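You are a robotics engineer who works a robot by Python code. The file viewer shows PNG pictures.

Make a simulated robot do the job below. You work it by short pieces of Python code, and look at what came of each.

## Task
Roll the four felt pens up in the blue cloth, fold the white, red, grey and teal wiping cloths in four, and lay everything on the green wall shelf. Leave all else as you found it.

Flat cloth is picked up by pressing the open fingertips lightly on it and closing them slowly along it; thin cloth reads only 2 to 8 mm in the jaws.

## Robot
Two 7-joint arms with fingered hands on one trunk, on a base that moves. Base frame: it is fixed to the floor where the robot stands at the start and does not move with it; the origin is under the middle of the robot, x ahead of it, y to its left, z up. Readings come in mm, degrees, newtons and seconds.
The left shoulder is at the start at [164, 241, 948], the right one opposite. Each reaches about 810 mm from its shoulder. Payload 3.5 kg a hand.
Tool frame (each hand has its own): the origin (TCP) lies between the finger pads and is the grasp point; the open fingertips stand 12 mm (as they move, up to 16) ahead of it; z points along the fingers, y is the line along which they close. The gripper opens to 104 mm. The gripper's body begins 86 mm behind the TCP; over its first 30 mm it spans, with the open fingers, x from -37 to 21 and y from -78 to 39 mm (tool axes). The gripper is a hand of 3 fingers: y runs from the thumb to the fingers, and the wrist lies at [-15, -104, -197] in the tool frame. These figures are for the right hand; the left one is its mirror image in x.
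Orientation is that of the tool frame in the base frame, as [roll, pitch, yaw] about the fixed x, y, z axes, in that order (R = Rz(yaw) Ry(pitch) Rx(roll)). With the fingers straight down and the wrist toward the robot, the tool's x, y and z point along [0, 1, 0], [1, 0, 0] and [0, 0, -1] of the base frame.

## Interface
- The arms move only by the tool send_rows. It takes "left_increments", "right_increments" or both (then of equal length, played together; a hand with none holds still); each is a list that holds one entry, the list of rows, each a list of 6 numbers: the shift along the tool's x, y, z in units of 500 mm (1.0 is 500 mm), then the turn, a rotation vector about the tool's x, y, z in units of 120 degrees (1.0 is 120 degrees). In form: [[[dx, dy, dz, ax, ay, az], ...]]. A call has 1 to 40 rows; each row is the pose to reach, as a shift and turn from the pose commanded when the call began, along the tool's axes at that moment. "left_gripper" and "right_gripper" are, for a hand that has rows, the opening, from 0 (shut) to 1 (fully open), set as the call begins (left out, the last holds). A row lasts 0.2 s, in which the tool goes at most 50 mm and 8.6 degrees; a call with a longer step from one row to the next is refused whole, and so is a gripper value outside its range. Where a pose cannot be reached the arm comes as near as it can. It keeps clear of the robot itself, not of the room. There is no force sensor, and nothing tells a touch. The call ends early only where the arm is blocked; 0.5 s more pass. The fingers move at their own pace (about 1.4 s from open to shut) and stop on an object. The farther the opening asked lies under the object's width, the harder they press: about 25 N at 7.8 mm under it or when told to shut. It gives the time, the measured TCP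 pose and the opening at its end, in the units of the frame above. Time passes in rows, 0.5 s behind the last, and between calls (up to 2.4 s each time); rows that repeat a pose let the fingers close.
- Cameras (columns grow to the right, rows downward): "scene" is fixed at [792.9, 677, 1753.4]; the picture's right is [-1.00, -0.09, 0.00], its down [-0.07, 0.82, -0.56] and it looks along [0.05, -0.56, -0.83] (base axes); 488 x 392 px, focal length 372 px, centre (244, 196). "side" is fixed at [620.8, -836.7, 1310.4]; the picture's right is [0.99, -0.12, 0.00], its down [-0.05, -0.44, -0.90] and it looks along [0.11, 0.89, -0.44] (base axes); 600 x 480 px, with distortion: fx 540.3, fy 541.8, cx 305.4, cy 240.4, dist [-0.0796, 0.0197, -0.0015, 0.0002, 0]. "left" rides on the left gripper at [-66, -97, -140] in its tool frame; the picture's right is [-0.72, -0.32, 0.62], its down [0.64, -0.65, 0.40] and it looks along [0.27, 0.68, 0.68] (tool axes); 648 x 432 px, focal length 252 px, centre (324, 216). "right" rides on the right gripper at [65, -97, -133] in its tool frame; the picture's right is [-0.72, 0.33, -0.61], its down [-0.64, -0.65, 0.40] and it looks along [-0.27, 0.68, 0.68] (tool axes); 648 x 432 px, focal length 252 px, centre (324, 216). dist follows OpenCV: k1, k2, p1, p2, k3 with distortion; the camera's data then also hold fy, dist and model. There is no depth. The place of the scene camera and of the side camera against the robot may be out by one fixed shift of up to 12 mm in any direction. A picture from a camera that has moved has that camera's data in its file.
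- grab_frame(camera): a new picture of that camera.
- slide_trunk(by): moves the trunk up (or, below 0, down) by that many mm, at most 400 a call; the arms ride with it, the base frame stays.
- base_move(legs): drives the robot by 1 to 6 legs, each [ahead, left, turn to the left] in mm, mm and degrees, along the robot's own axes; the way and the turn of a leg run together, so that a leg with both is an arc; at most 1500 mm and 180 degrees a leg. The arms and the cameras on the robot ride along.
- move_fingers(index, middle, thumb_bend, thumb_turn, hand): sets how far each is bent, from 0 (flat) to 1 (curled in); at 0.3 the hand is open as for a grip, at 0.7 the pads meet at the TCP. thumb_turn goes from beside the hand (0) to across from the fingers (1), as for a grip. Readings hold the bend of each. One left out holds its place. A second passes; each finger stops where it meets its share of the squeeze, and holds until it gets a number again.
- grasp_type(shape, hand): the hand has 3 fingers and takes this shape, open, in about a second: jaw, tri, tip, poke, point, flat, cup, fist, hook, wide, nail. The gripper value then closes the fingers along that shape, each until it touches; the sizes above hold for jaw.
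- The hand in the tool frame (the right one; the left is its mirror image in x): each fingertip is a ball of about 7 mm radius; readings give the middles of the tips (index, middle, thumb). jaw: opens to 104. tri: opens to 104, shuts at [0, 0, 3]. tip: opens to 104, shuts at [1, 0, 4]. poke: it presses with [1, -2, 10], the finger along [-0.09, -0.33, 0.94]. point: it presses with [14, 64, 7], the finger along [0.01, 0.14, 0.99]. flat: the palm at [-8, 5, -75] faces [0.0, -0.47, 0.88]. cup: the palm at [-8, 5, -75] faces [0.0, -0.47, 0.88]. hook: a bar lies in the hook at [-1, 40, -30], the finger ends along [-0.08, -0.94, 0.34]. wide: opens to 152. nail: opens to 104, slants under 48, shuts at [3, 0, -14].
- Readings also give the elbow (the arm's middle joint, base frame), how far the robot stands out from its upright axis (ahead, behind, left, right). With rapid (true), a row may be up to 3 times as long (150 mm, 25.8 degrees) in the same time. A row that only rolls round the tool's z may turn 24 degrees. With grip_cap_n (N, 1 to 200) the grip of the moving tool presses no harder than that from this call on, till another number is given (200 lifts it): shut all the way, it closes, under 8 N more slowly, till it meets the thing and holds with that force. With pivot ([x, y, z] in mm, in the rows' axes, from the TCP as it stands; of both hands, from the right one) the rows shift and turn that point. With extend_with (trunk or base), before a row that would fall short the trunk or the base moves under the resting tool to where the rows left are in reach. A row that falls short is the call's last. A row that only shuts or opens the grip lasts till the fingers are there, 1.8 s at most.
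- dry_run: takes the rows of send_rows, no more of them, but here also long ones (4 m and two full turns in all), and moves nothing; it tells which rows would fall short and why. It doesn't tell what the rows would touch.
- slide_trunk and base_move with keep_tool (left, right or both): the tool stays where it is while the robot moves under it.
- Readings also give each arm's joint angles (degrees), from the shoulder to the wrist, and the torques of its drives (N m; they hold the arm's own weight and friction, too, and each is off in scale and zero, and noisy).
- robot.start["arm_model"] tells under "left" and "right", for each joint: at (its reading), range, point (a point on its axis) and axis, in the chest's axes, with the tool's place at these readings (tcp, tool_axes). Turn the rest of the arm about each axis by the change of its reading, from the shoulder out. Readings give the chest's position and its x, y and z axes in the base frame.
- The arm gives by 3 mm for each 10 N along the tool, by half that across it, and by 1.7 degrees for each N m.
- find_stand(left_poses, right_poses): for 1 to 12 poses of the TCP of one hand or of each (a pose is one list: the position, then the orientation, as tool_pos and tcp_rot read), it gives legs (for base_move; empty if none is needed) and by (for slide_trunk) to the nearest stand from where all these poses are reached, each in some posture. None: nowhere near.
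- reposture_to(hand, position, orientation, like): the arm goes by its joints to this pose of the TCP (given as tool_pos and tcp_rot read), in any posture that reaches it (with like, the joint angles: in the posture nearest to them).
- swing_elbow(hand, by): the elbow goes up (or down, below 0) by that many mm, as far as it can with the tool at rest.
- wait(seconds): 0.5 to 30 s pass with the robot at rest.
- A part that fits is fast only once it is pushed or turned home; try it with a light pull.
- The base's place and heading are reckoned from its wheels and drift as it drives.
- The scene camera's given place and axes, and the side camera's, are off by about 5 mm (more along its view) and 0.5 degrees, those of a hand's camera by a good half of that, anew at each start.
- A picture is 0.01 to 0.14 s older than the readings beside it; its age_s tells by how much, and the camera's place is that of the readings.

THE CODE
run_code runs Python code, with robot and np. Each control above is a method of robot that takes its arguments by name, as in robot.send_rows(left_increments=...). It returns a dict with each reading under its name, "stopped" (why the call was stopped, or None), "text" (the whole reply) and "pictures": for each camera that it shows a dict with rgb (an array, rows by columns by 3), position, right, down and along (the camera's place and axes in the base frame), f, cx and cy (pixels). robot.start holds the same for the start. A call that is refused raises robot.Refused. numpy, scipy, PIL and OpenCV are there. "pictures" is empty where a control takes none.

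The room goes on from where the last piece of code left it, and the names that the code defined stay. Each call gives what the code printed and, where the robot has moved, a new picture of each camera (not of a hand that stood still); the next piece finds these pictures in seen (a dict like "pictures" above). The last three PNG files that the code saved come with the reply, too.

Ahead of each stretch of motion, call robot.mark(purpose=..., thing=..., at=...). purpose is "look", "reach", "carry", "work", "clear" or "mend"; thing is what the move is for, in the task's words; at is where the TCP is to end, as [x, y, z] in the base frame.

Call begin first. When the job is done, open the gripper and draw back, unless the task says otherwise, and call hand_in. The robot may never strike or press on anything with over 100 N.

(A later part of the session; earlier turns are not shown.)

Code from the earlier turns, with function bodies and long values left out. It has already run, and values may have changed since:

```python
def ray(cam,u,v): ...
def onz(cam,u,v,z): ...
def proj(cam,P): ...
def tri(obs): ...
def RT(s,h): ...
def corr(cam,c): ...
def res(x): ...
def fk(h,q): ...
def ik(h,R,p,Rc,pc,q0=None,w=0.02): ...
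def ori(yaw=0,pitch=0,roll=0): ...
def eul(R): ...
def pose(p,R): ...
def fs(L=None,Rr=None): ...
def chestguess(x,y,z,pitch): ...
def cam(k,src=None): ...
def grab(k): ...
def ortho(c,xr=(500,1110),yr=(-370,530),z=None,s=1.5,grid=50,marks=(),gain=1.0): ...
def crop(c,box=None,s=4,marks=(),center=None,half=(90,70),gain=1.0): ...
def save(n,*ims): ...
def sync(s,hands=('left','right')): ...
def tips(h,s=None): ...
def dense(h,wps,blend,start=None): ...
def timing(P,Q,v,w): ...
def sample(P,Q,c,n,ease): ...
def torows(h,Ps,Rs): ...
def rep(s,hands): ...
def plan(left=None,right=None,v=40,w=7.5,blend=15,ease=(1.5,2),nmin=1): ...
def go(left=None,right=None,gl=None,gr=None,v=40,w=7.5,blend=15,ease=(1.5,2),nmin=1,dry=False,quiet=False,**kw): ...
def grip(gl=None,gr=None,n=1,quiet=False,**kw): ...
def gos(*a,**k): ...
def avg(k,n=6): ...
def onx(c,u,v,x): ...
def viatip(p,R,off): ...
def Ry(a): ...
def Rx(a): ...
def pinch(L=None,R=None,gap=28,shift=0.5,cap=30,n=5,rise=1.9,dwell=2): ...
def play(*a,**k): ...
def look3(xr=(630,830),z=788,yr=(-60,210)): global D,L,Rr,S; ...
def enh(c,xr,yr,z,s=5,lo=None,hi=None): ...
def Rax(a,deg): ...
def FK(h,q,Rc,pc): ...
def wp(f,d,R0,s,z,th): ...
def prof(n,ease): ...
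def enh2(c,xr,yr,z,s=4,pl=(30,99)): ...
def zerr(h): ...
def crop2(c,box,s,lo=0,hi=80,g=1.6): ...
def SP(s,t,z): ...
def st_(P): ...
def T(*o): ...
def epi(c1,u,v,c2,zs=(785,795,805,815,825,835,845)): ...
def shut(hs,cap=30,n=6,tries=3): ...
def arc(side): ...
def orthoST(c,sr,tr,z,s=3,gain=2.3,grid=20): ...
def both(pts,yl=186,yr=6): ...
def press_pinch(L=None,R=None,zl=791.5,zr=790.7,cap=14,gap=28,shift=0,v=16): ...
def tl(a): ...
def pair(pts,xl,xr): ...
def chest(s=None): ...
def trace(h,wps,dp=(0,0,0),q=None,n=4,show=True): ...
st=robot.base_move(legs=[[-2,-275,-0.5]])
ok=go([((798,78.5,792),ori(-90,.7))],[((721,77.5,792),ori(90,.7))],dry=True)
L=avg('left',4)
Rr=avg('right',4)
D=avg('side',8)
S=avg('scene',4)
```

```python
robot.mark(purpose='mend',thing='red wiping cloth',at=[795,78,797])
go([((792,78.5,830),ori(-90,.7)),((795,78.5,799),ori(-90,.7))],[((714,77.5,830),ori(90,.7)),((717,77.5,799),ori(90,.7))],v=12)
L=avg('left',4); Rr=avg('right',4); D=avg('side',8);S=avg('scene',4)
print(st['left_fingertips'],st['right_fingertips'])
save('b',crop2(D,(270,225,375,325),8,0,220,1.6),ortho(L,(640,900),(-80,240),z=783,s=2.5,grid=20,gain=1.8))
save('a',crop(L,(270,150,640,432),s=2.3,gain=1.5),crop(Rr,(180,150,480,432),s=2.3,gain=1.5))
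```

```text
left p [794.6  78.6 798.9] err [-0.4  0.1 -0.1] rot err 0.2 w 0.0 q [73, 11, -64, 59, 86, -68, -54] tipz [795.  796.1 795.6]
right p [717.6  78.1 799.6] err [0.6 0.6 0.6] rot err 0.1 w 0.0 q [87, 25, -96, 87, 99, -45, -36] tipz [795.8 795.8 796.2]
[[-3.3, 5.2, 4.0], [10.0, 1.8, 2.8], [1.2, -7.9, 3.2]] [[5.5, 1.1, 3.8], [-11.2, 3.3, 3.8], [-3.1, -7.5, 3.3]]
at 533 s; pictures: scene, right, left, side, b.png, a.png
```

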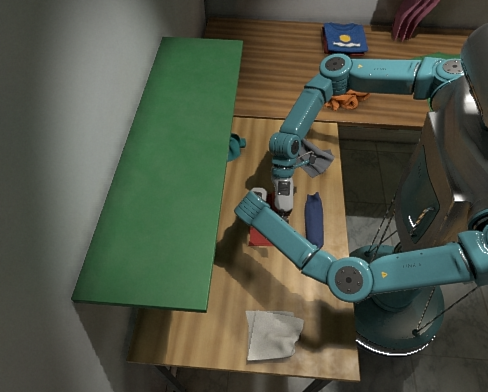

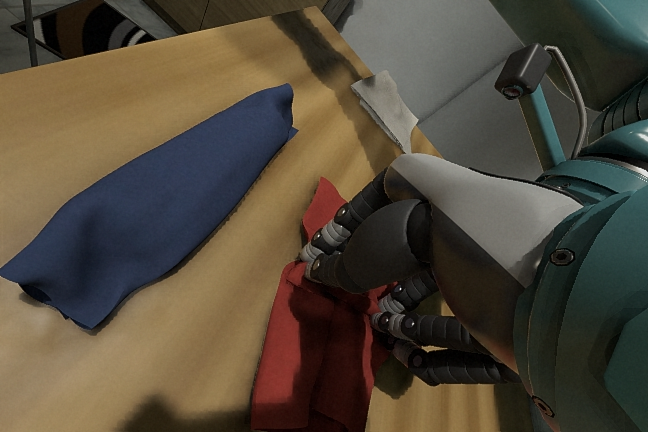

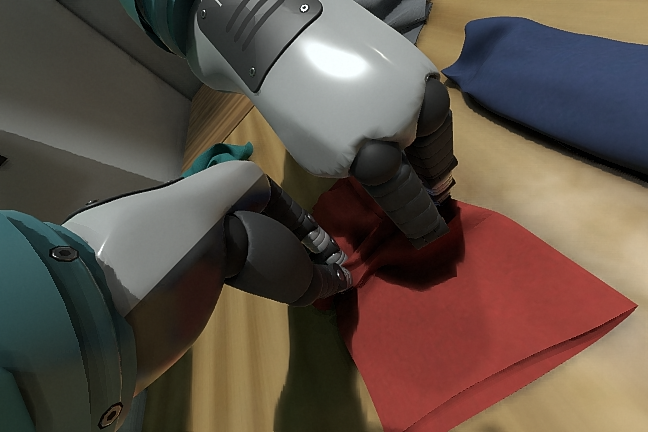

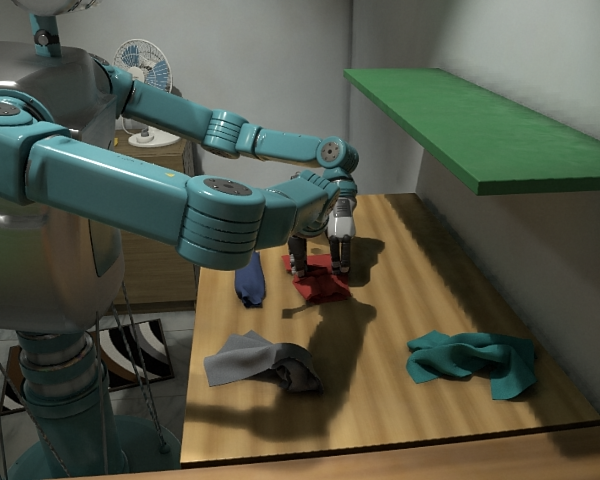

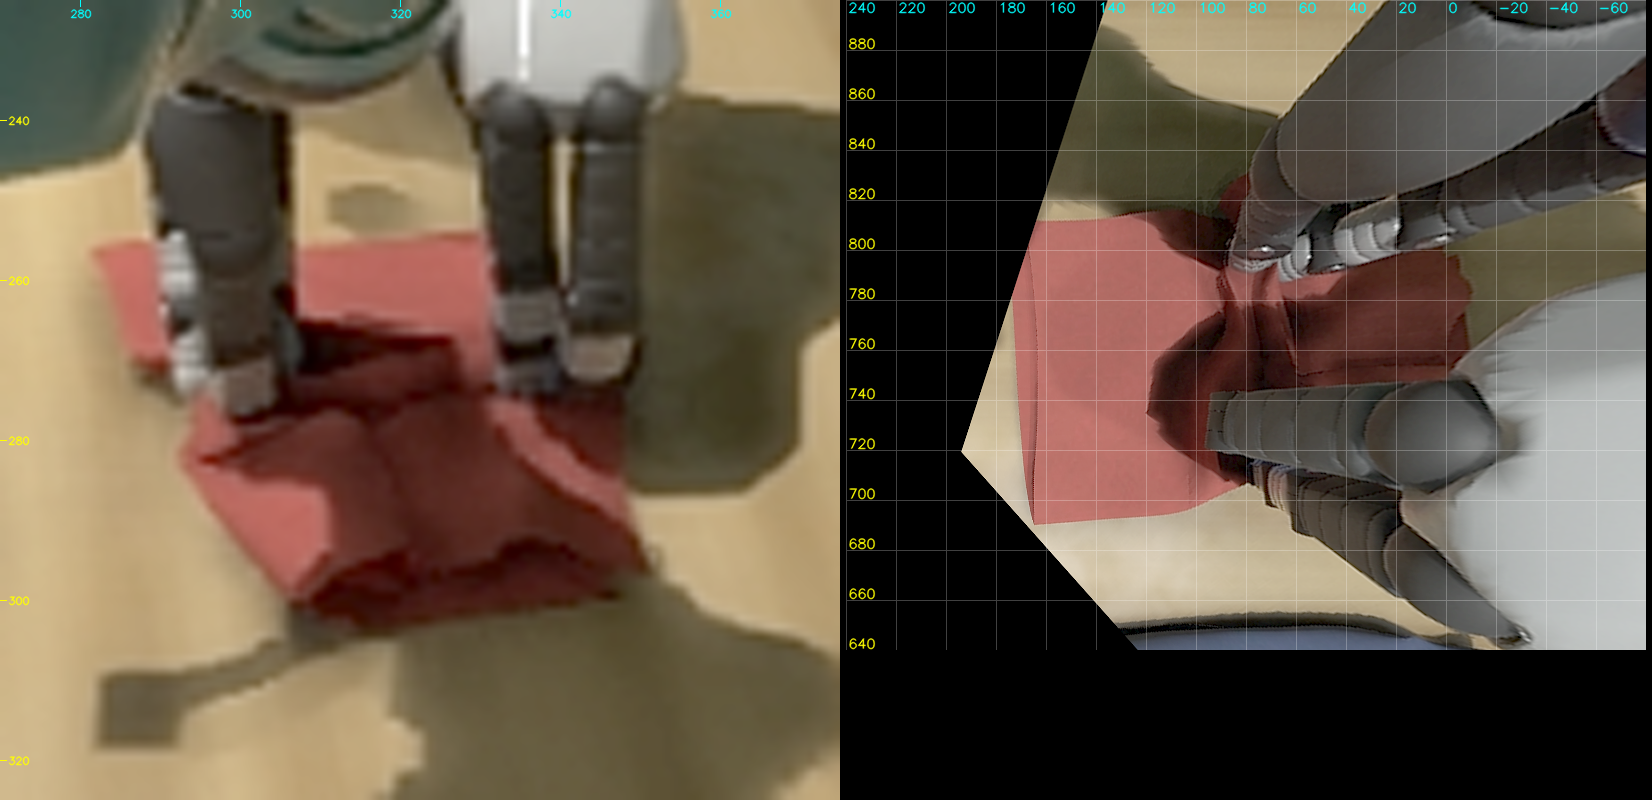

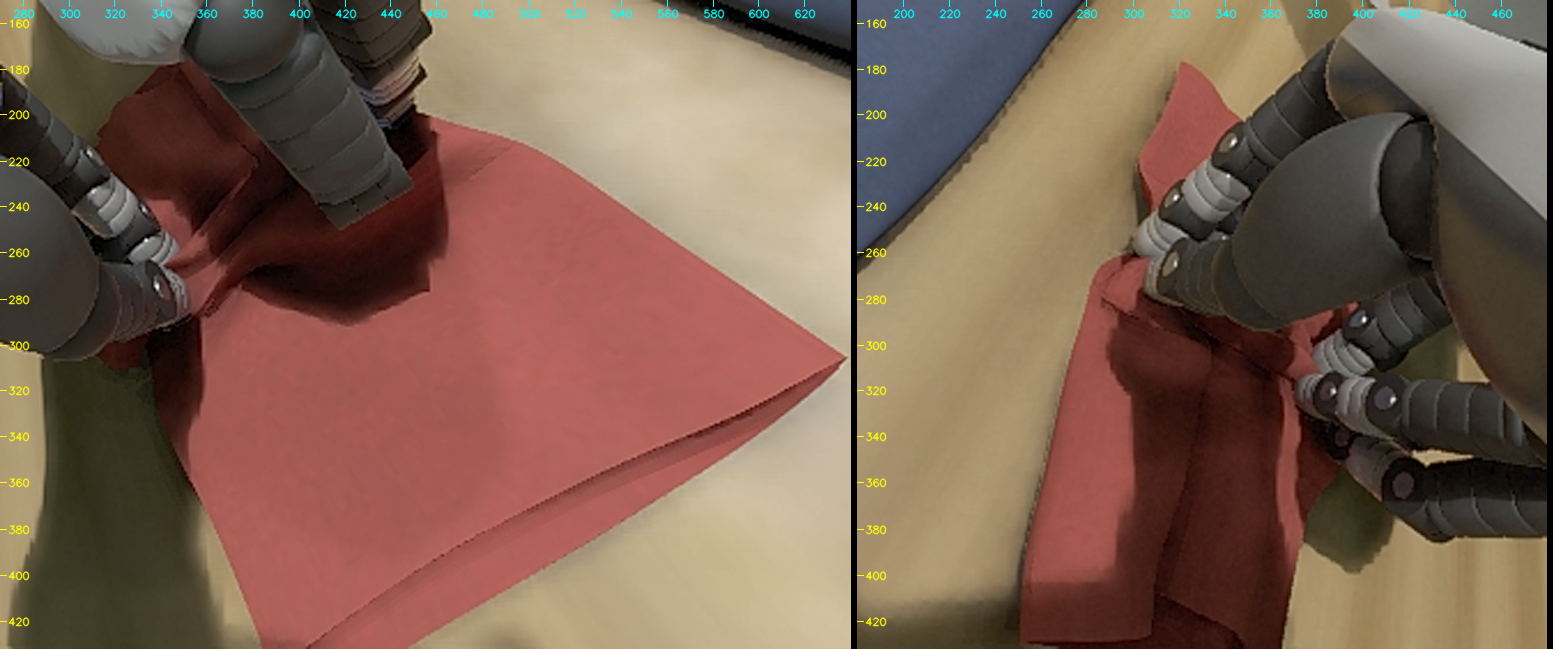

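```python
robot.mark(purpose='mend',thing='red wiping cloth',at=[700,175,845])
grip(gl=34,gr=34,n=4,quiet=True)
lw=[((794,80,828),ori(-90,.7)),((778,135,845),ori(-70,2)),((735,180,850),ori(-25,2)),((700,180,845),ori(0,.7))]
rw=[((716,76,828),ori(90,.7)),((708,15,845),ori(70,2)),((706,-22,850),ori(25,2)),((712,-22,845),ori(0,.7))]
gos(lw,rw,v=35,blend=15)
L=avg('left',4); Rr=avg('right',4); D=avg('side',8);S=avg('scene',4)
save('a',ortho(L,(640,860),(-60,220),z=785,s=3,grid=20,gain=1.8),ortho(Rr,(640,860),(-60,220),z=785,s=3,grid=20,gain=1.8))
save('b',crop2(D,(270,225,375,325),7,0,220,1.6),ortho(S,(640,860),(-60,220),z=785,s=3,grid=20,gain=1.8))
```

```text
left p [699.5 180.1 844.7] err [-0.5  0.1 -0.3] rot err 0.4 w 33.9 q [58, 31, -64, 125, 22, -100, 70] tipz [841.4 840.6 841. ]
right p [712.9 -21.7 844.5] err [ 0.9  0.3 -0.5] rot err 0.2 w 32.8 q [86, 36, -92, 122, 36, -86, 90] tipz [840.8 840.5 841.5]
at 539 s; pictures: scene, right, left, side, a.png, b.png
```

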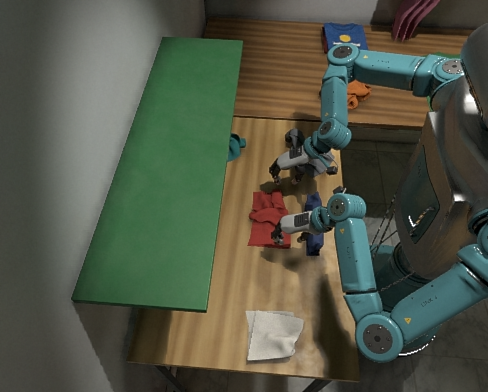

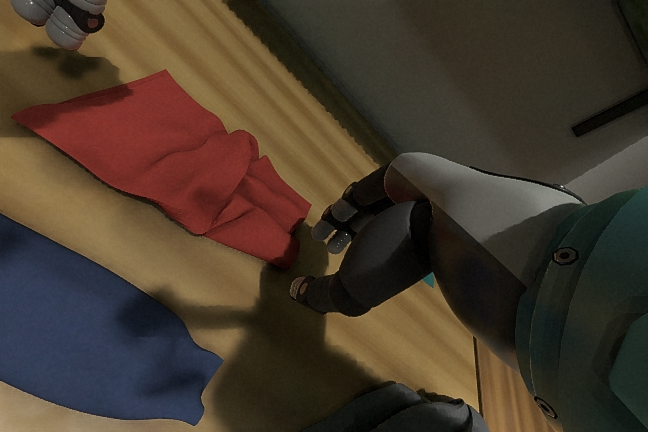

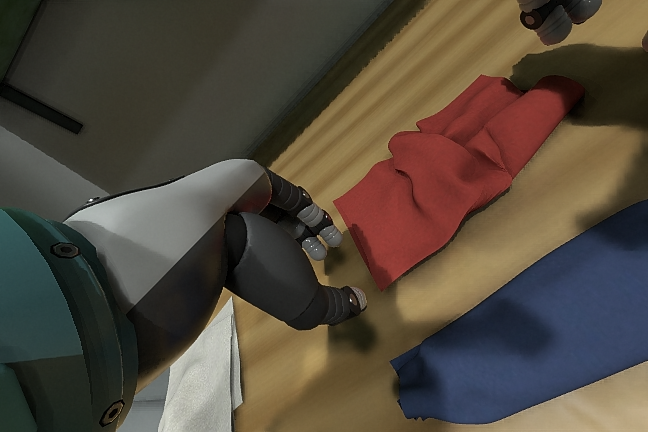

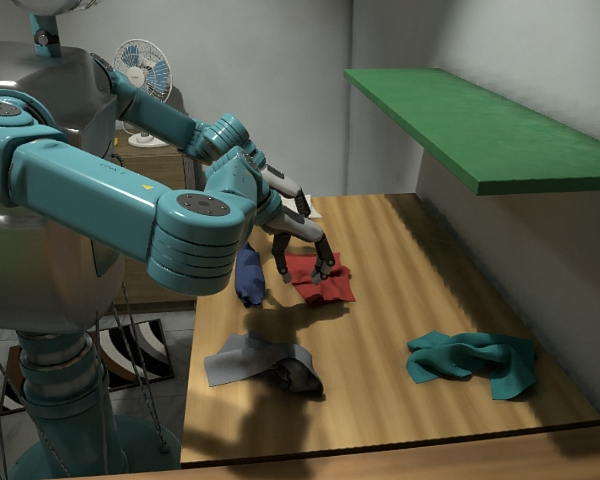

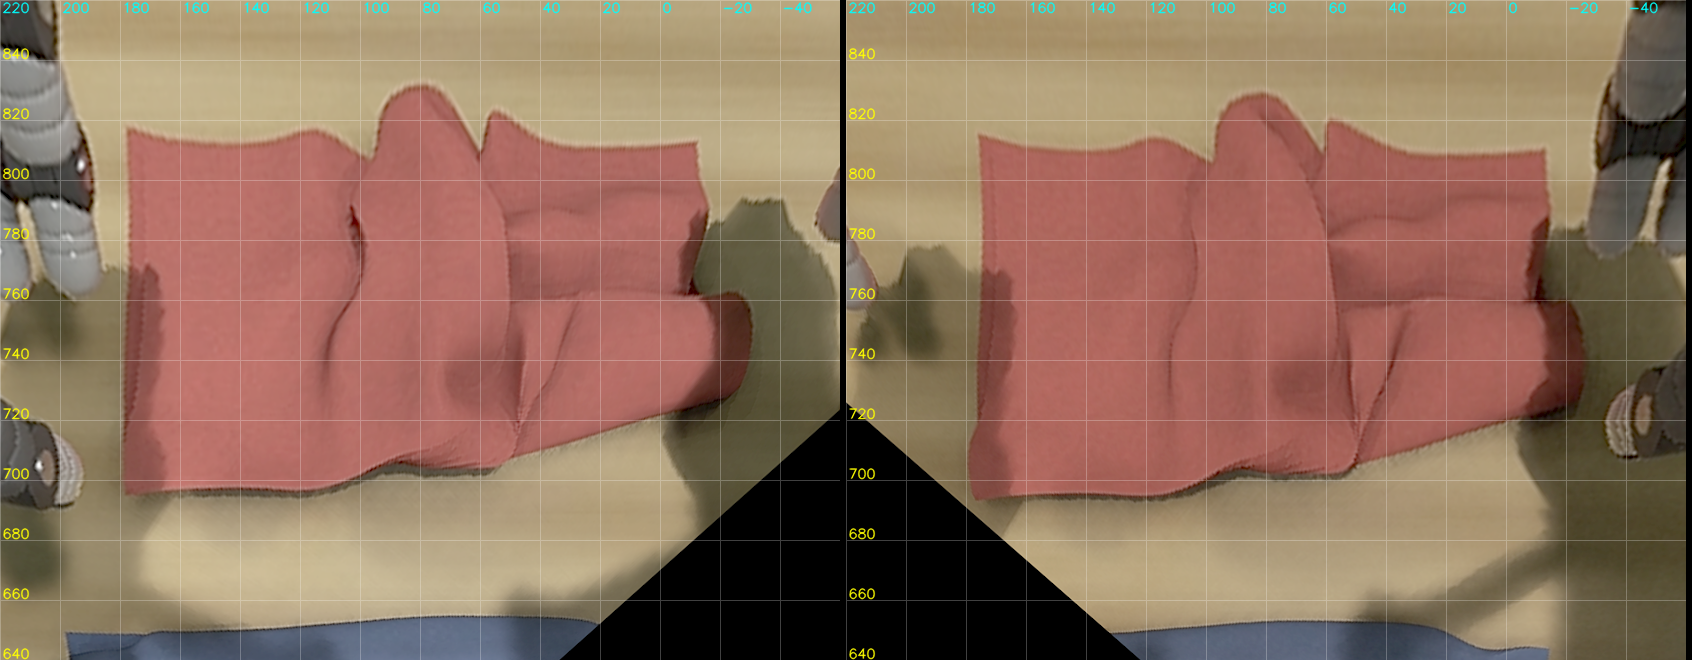

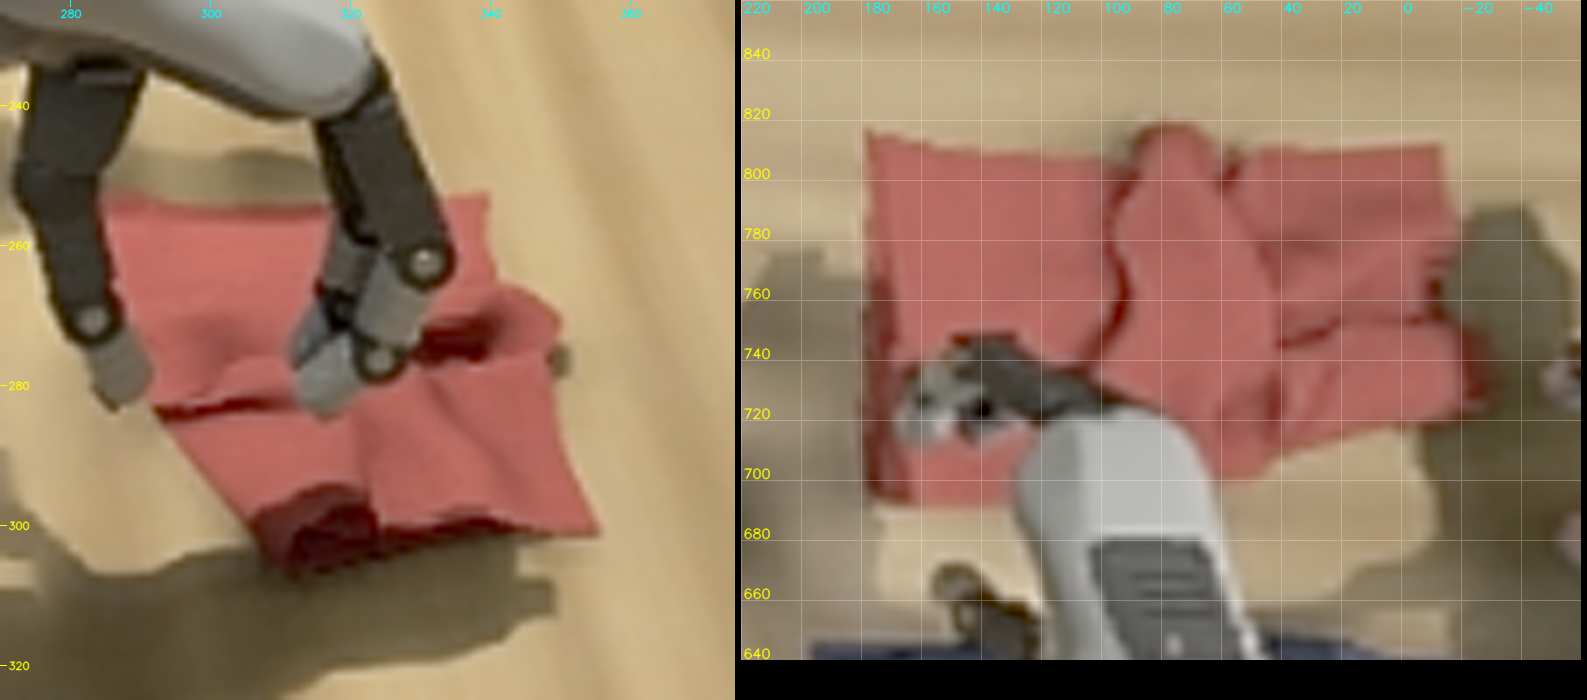

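```python
print(T((Rr,290,268),(L,578,82)) if False else '')
robot.mark(purpose='mend',thing='red wiping cloth (fold corners)',at=[700,162,792])
RL,RR=ori(-4,.7),ori(8,.7)
gos([((700,163,815),RL),((700,162,798),RL)],[((739,-3,826),RR),((740,-1,799),RR)],gl=28,gr=48,v=16,ease=(1.5,3))
print(zerr('left'),zerr('right'))
go([((700,162,792.2),RL)],None,v=4,ease=(1,2),quiet=True);print(zerr('left'))
L=avg('left',3); Rr=avg('right',3); D=avg('side',4)
save('a',crop(L,(260,160,560,400),s=2.6,gain=1.6),crop(Rr,(130,150,430,390),s=2.6,gain=1.6))
save('b',crop2(D,(270,225,375,325),7,0,220,1.6))
```

```text
left p [699.4 162.1 797.8] err [-0.6  0.1 -0.2] rot err 0.3 w 26.9 q [56, 30, -69, 120, 18, -91, 69] tipz [794.6 794.5 793.9]
right p [740.5  -0.3 799.1] err [0.5 0.7 0.1] rot err 0.2 w 46.2 q [83, 32, -96, 111, 32, -74, 82] tipz [795.1 795.2 795.6]
-0.20095041078684517 0.09999999999990905
1.5
at 542 s; pictures: scene, right, left, side, a.png, b.png
```

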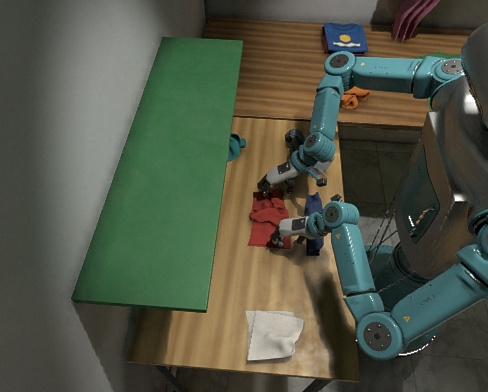

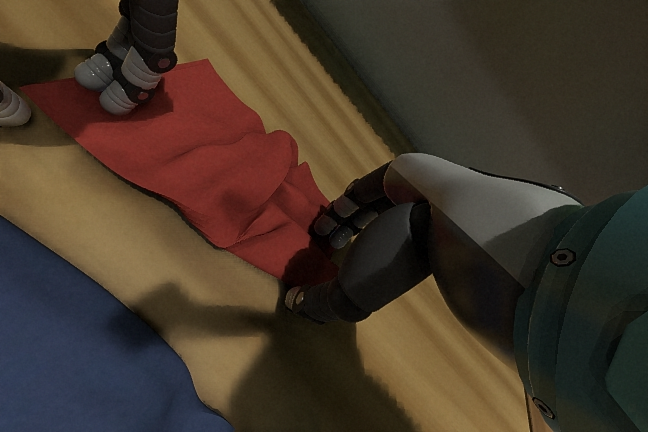

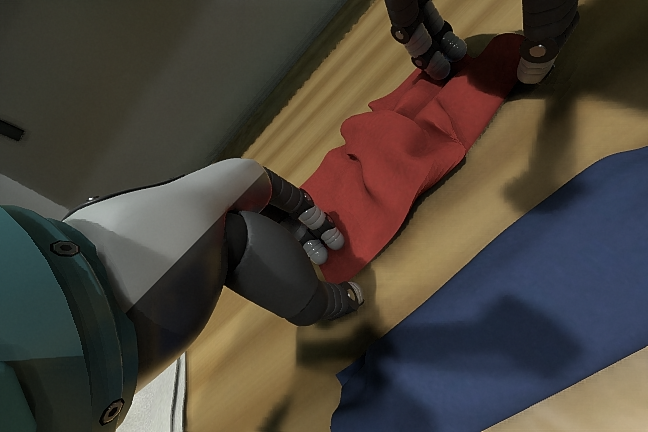

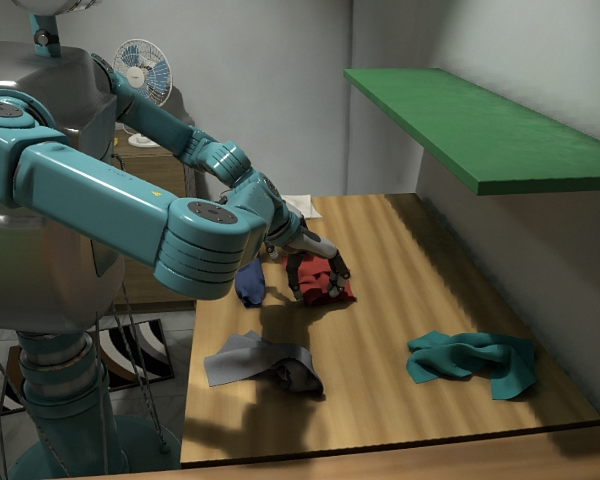

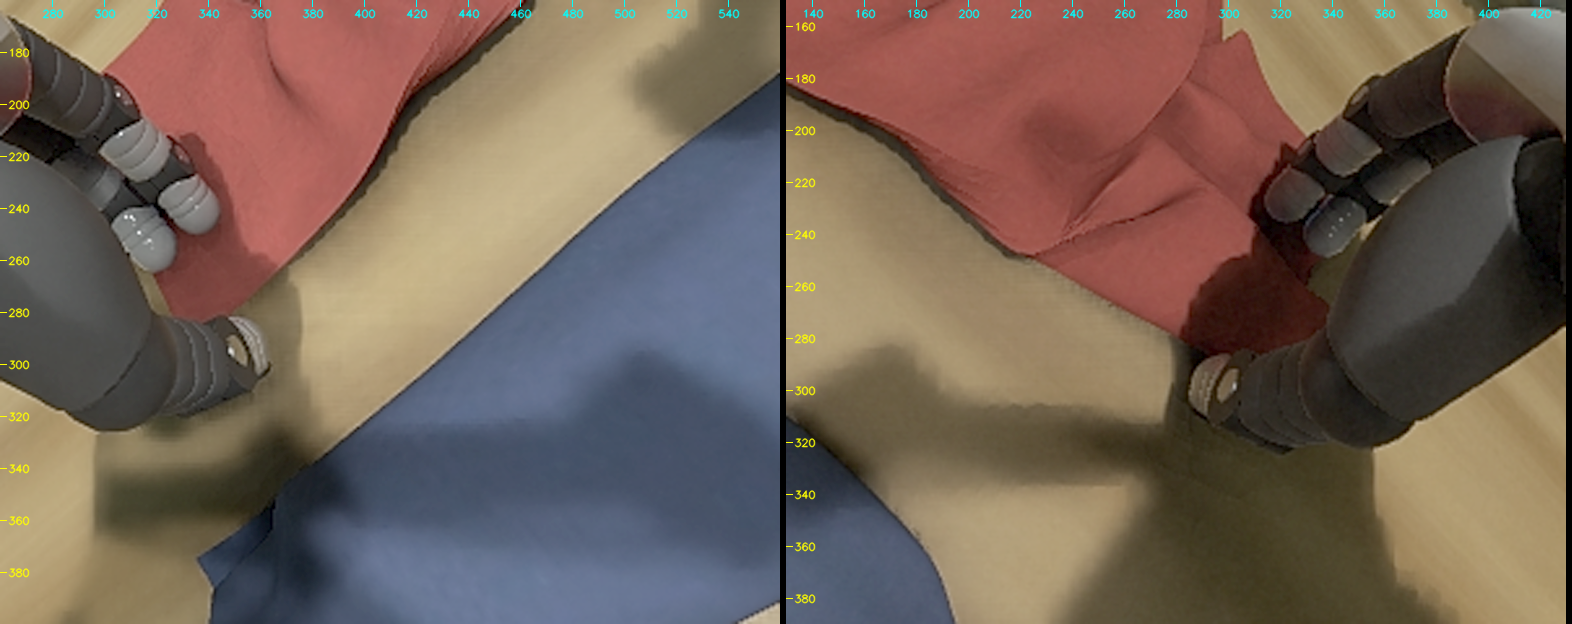

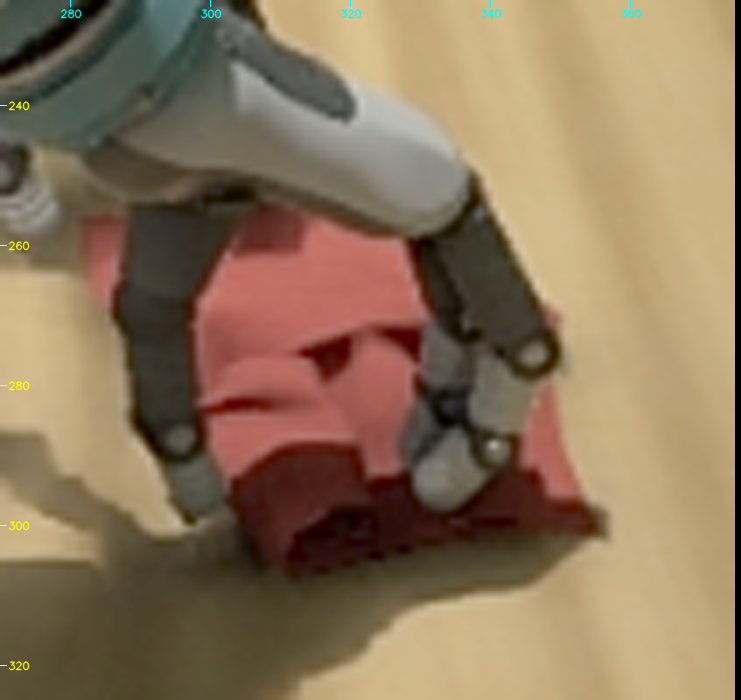

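```python
pinch(L=1,R=1,gap=28,shift=0,n=6,dwell=3,cap=14)
if max(st['left_gripper_width'],st['right_gripper_width'])>8: shut(['left','right'],n=3,cap=14)
robot.mark(purpose='mend',thing='red wiping cloth',at=[725,178,830])
go([((705,166,810),RL),((725,178,830),ori(0,3))],[((742,-4,814),RR),((742,-16,832),ori(3,3))],v=10)
L=avg('left',3); Rr=avg('right',3); D=avg('side',4)
print(st['left_fingertips'],st['right_fingertips'])
save('a',crop(L,(260,100,600,400),s=2.3,gain=1.6),crop(Rr,(60,100,400,400),s=2.3,gain=1.6))
save('b',crop2(D,(270,225,375,325),7,0,220,1.6))
```

```text
left w 0.0 tips [[-6.8, 2.8, 4.0], [10.3, -0.9, 2.4], [0.8, -1.7, 3.7]] err [ 0.  -0.1  0. ]
right w 0.0 tips [[7.2, 1.9, 3.7], [-10.9, 0.2, 3.4], [1.3, -10.9, 4.4]] err [-0.1  0.5 -0.5]
left p [725.1 178.3 829.6] err [ 0.1  0.3 -0.4] rot err 0.1 w 0.0 q [58, 30, -65, 119, 19, -94, 69] tipz [825.7 826.7 826.8]
right p [742.9 -15.6 831.8] err [ 0.9  0.4 -0.1] rot err 0.1 w 0.0 q [85, 35, -93, 116, 32, -80, 86] tipz [828.2 828.4 827.6]
[[-5.9, 4.5, 4.1], [10.5, 1.1, 3.0], [0.9, -3.0, 2.7]] [[7.2, 1.9, 3.7], [-10.9, 0.2, 3.4], [1.7, -10.0, 3.7]]
at 547 s; pictures: scene, right, left, side, a.png, b.png
```

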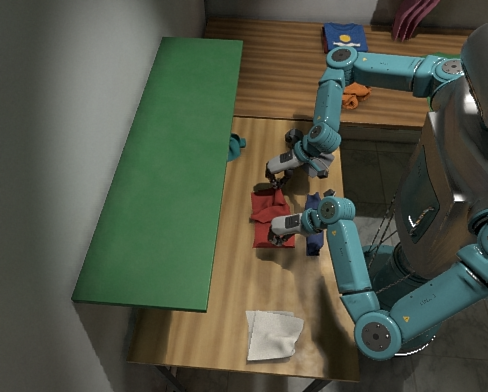

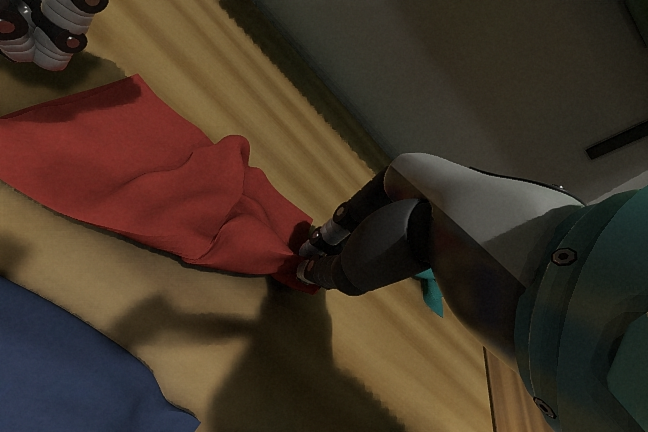

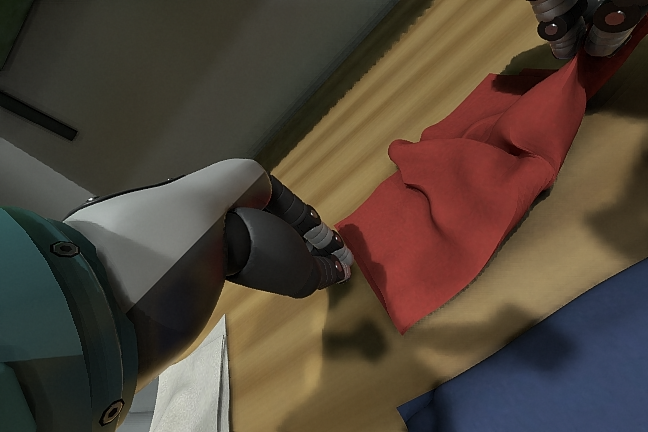

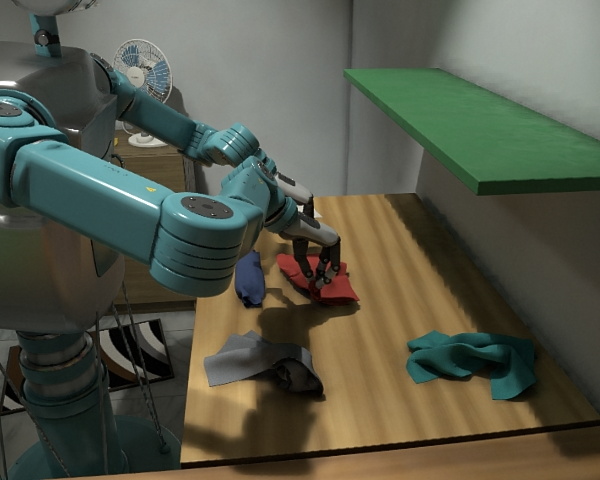

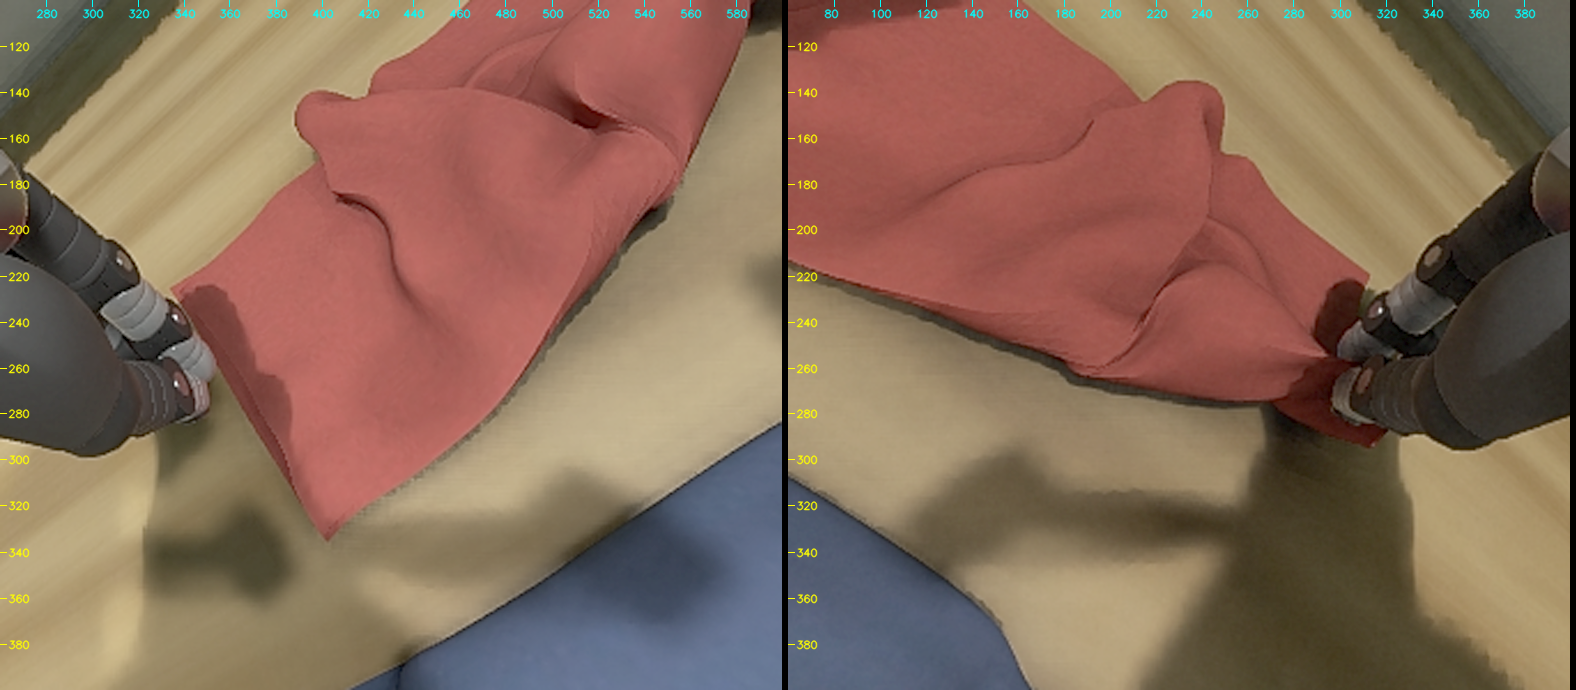

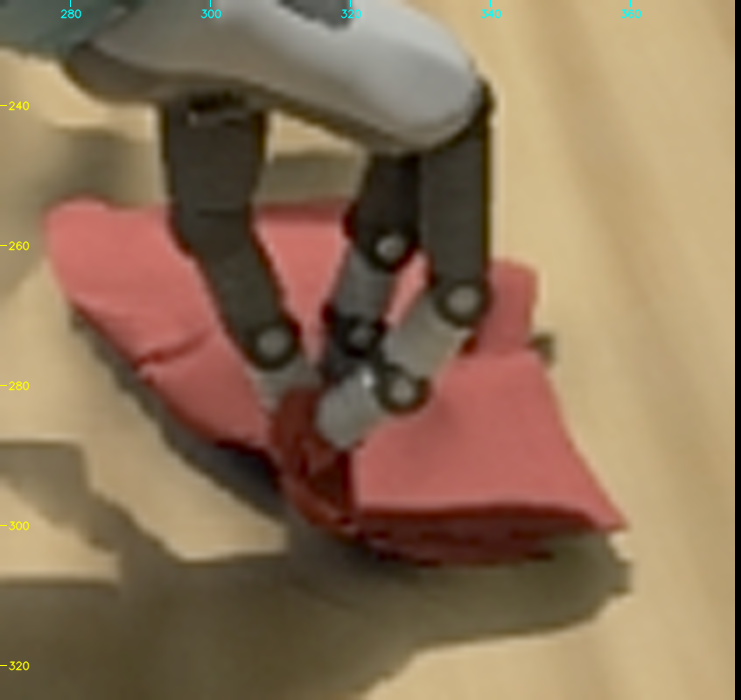

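```python
S=avg('scene',4)
save('a',ortho(L,(640,860),(-60,220),z=785,s=3,grid=20,gain=1.8),ortho(Rr,(640,860),(-60,220),z=785,s=3,grid=20,gain=1.8))
print(T((L,403,335),(D,276.5,256)))
save('b',crop2(L,(320,210,470,350),6,0,200,1.4),crop2(Rr,(0,60,160,200),5,0,200,1.4))
```

```text
[680.7 172.7 784.8] s,t,z [695.8 -92.3 784.8] [0.9, 0.9]
[680.7 172.7 784.8]
at 549 s; pictures: a.png, b.png
```

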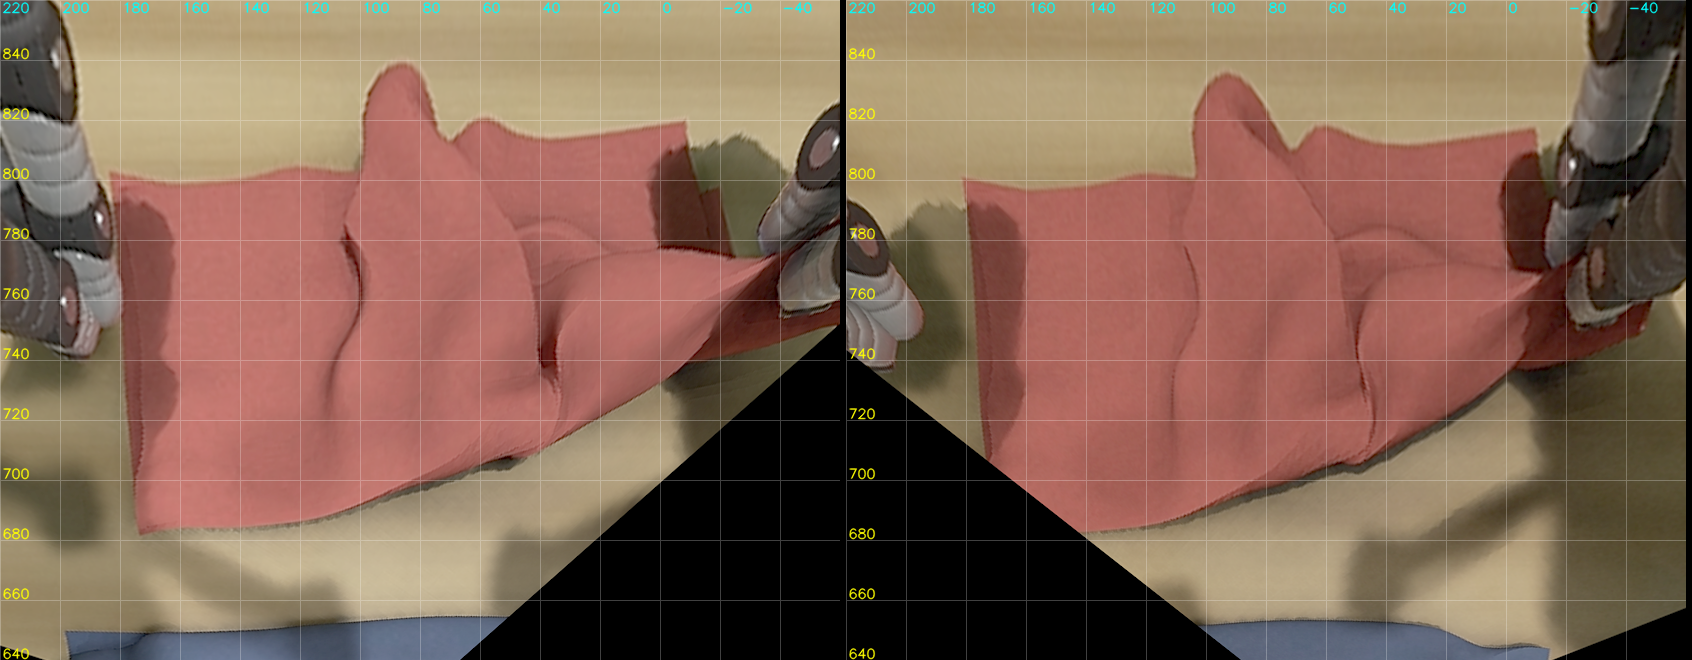

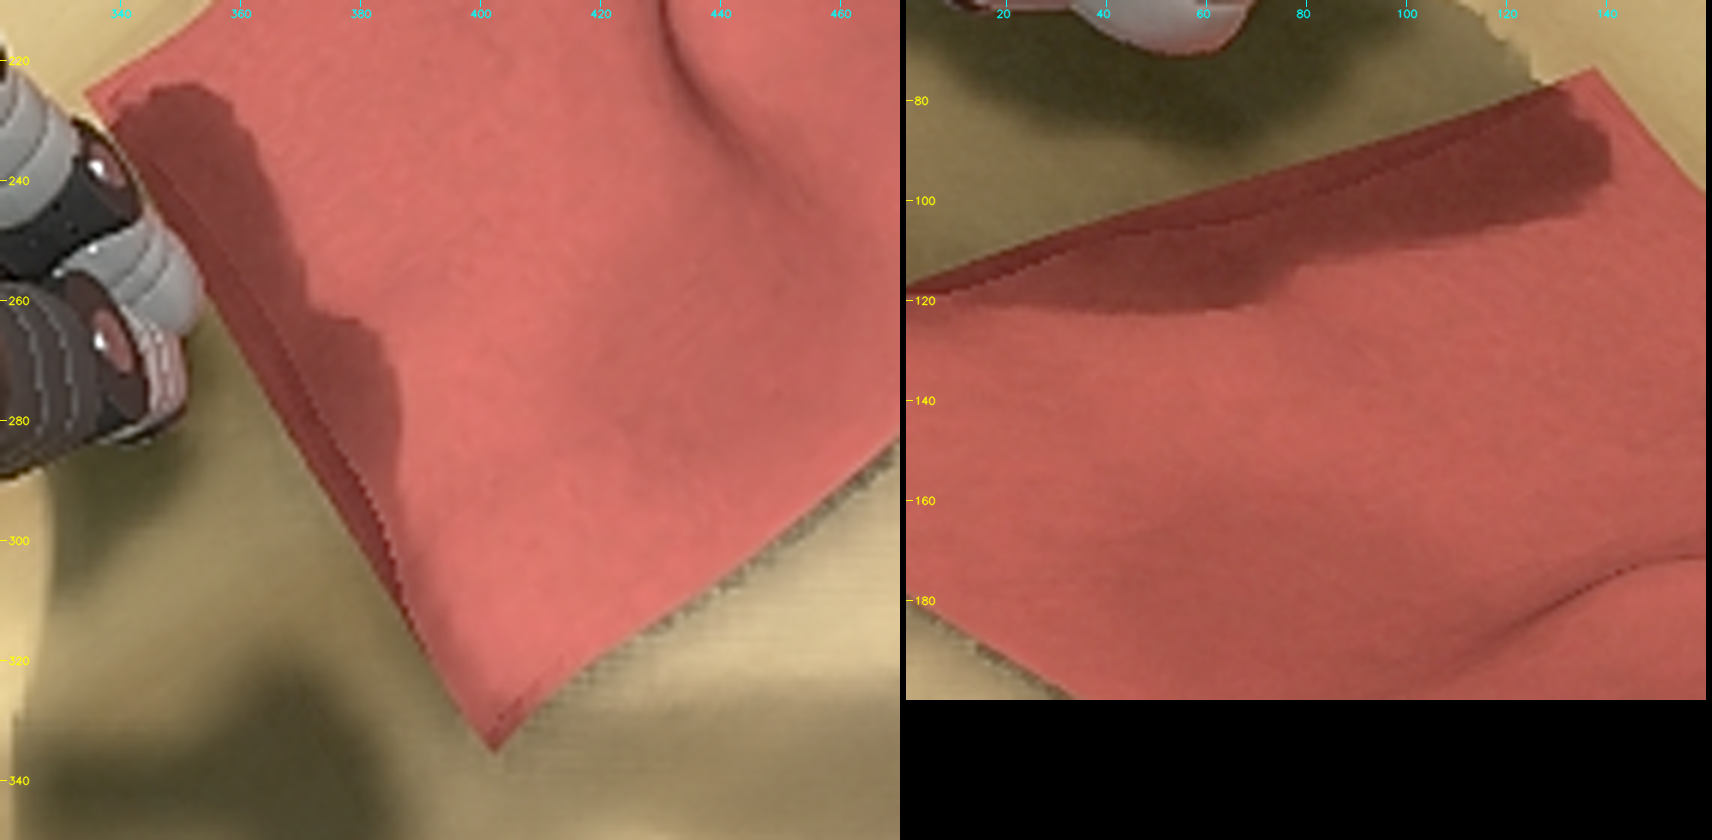

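```python
robot.mark(purpose='mend',thing='red wiping cloth (left fold corner)',at=[697,157,791])
RL=ori(-3,3)
gos([((700,160,816),RL)],None,gl=28,v=14,nmin=4,quiet=True)
if st['left_gripper_width']<24: grip(gl=28,n=2,quiet=True)
gos([((697,157,798),RL)],None,v=10,ease=(1,2.5),quiet=True)
go([((697,157,791.2),RL)],None,v=4,ease=(1,2));print(zerr('left'))
pinch(L=1,gap=28,shift=0.25,n=6,dwell=3,cap=14)
go([((708,160,812),RL)],None,v=8)
L=avg('left',3); Rr=avg('right',3); D=avg('side',4)
print(st['left_fingertips'],st['right_fingertips'])
save('a',crop(L,(260,160,520,400),s=3,gain=1.6),crop(Rr,(0,20,260,260),s=3,gain=1.6))
```

```text
left p [696.9 156.6 793.9] err [-0.1 -0.4  2.7] rot err 0.2 w 27.7 q [54, 29, -70, 120, 13, -92, 71] tipz [790.5 791.4 788.9]
2.699999999999932
left w 0.0 tips [[-2.4, 2.2, 3.2], [10.9, 2.8, 3.4], [2.1, -11.4, 2.8]] err [-0.4 -1.1  1. ]
left p [707.3 159.8 811.5] err [-0.7 -0.2 -0.5] rot err 0.2 w 0.0 q [56, 29, -68, 120, 16, -93, 69] tipz [807.8 808.3 808.1]
[[-1.9, 1.6, 3.8], [10.9, 2.8, 3.4], [2.1, -11.4, 2.8]] [[7.2, 1.9, 3.7], [-10.9, 0.2, 3.4], [1.7, -10.0, 3.7]]
at 555 s; pictures: scene, left, side, a.png
```

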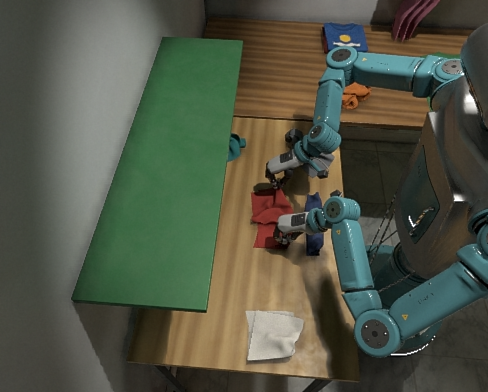

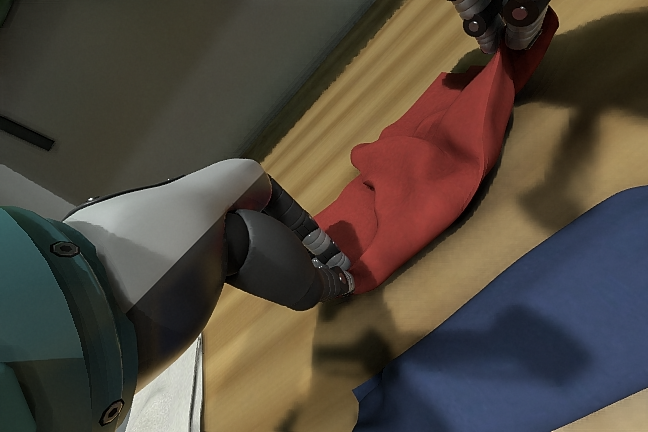

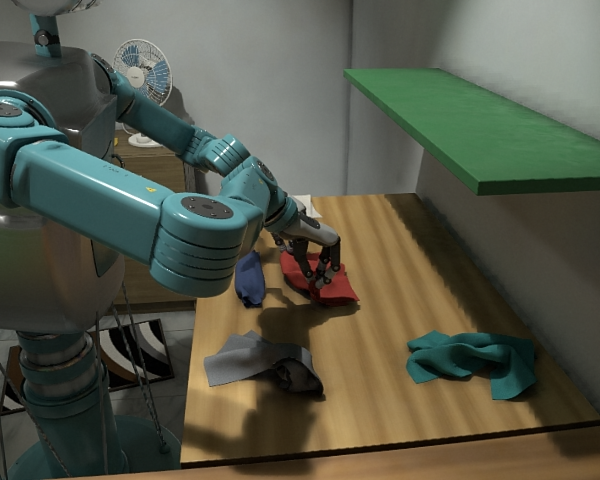

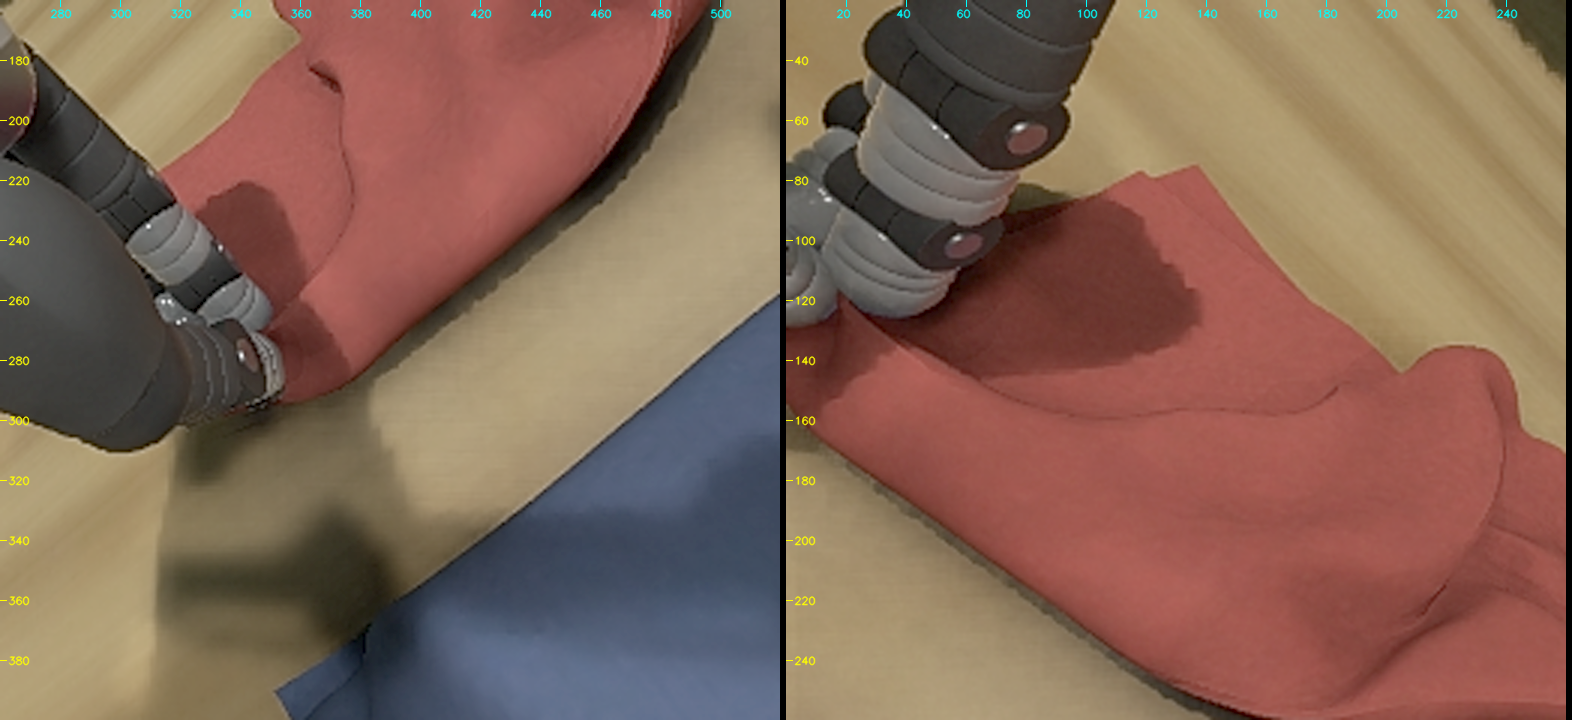

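```python
robot.mark(purpose='mend',thing='red wiping cloth',at=[846,183,925])
gos([((740,174,850),ori(0,6)),((785,181,905),ori(0,12)),((846,183,926),ori(0,16))],[((752,-20,858),ori(1,6)),((785,-24,905),ori(0,12)),((846,-25,926),ori(0,16))],v=16)
L=avg('left',3); Rr=avg('right',3); D=avg('side',4)
print(st['left_fingertips'],st['right_fingertips'])
save('a',crop(L,(260,0,648,400),s=2,gain=1.6),crop(Rr,(0,0,388,400),s=2,gain=1.6))
save('b',crop(D,center=(850,80,850),half=(70,70),s=5,gain=1.4))
```

```text
left p [845.8 182.8 925.3] err [-0.2 -0.2 -0.7] rot err 0.2 w 0.0 q [71, 26, -61, 105, 19, -85, 61] tipz [922.8 922.8 919.4]
right p [846.6 -24.3 925.7] err [ 0.6  0.7 -0.3] rot err 0.4 w 0.0 q [94, 32, -89, 105, 31, -75, 80] tipz [922.7 922.4 919.4]
[[-1.9, 1.8, 3.1], [10.9, 2.8, 3.4], [2.1, -11.4, 2.8]] [[7.2, 1.9, 3.7], [-10.9, 0.2, 3.4], [1.7, -10.0, 3.7]]
at 558 s; pictures: scene, right, left, side, a.png, b.png
```

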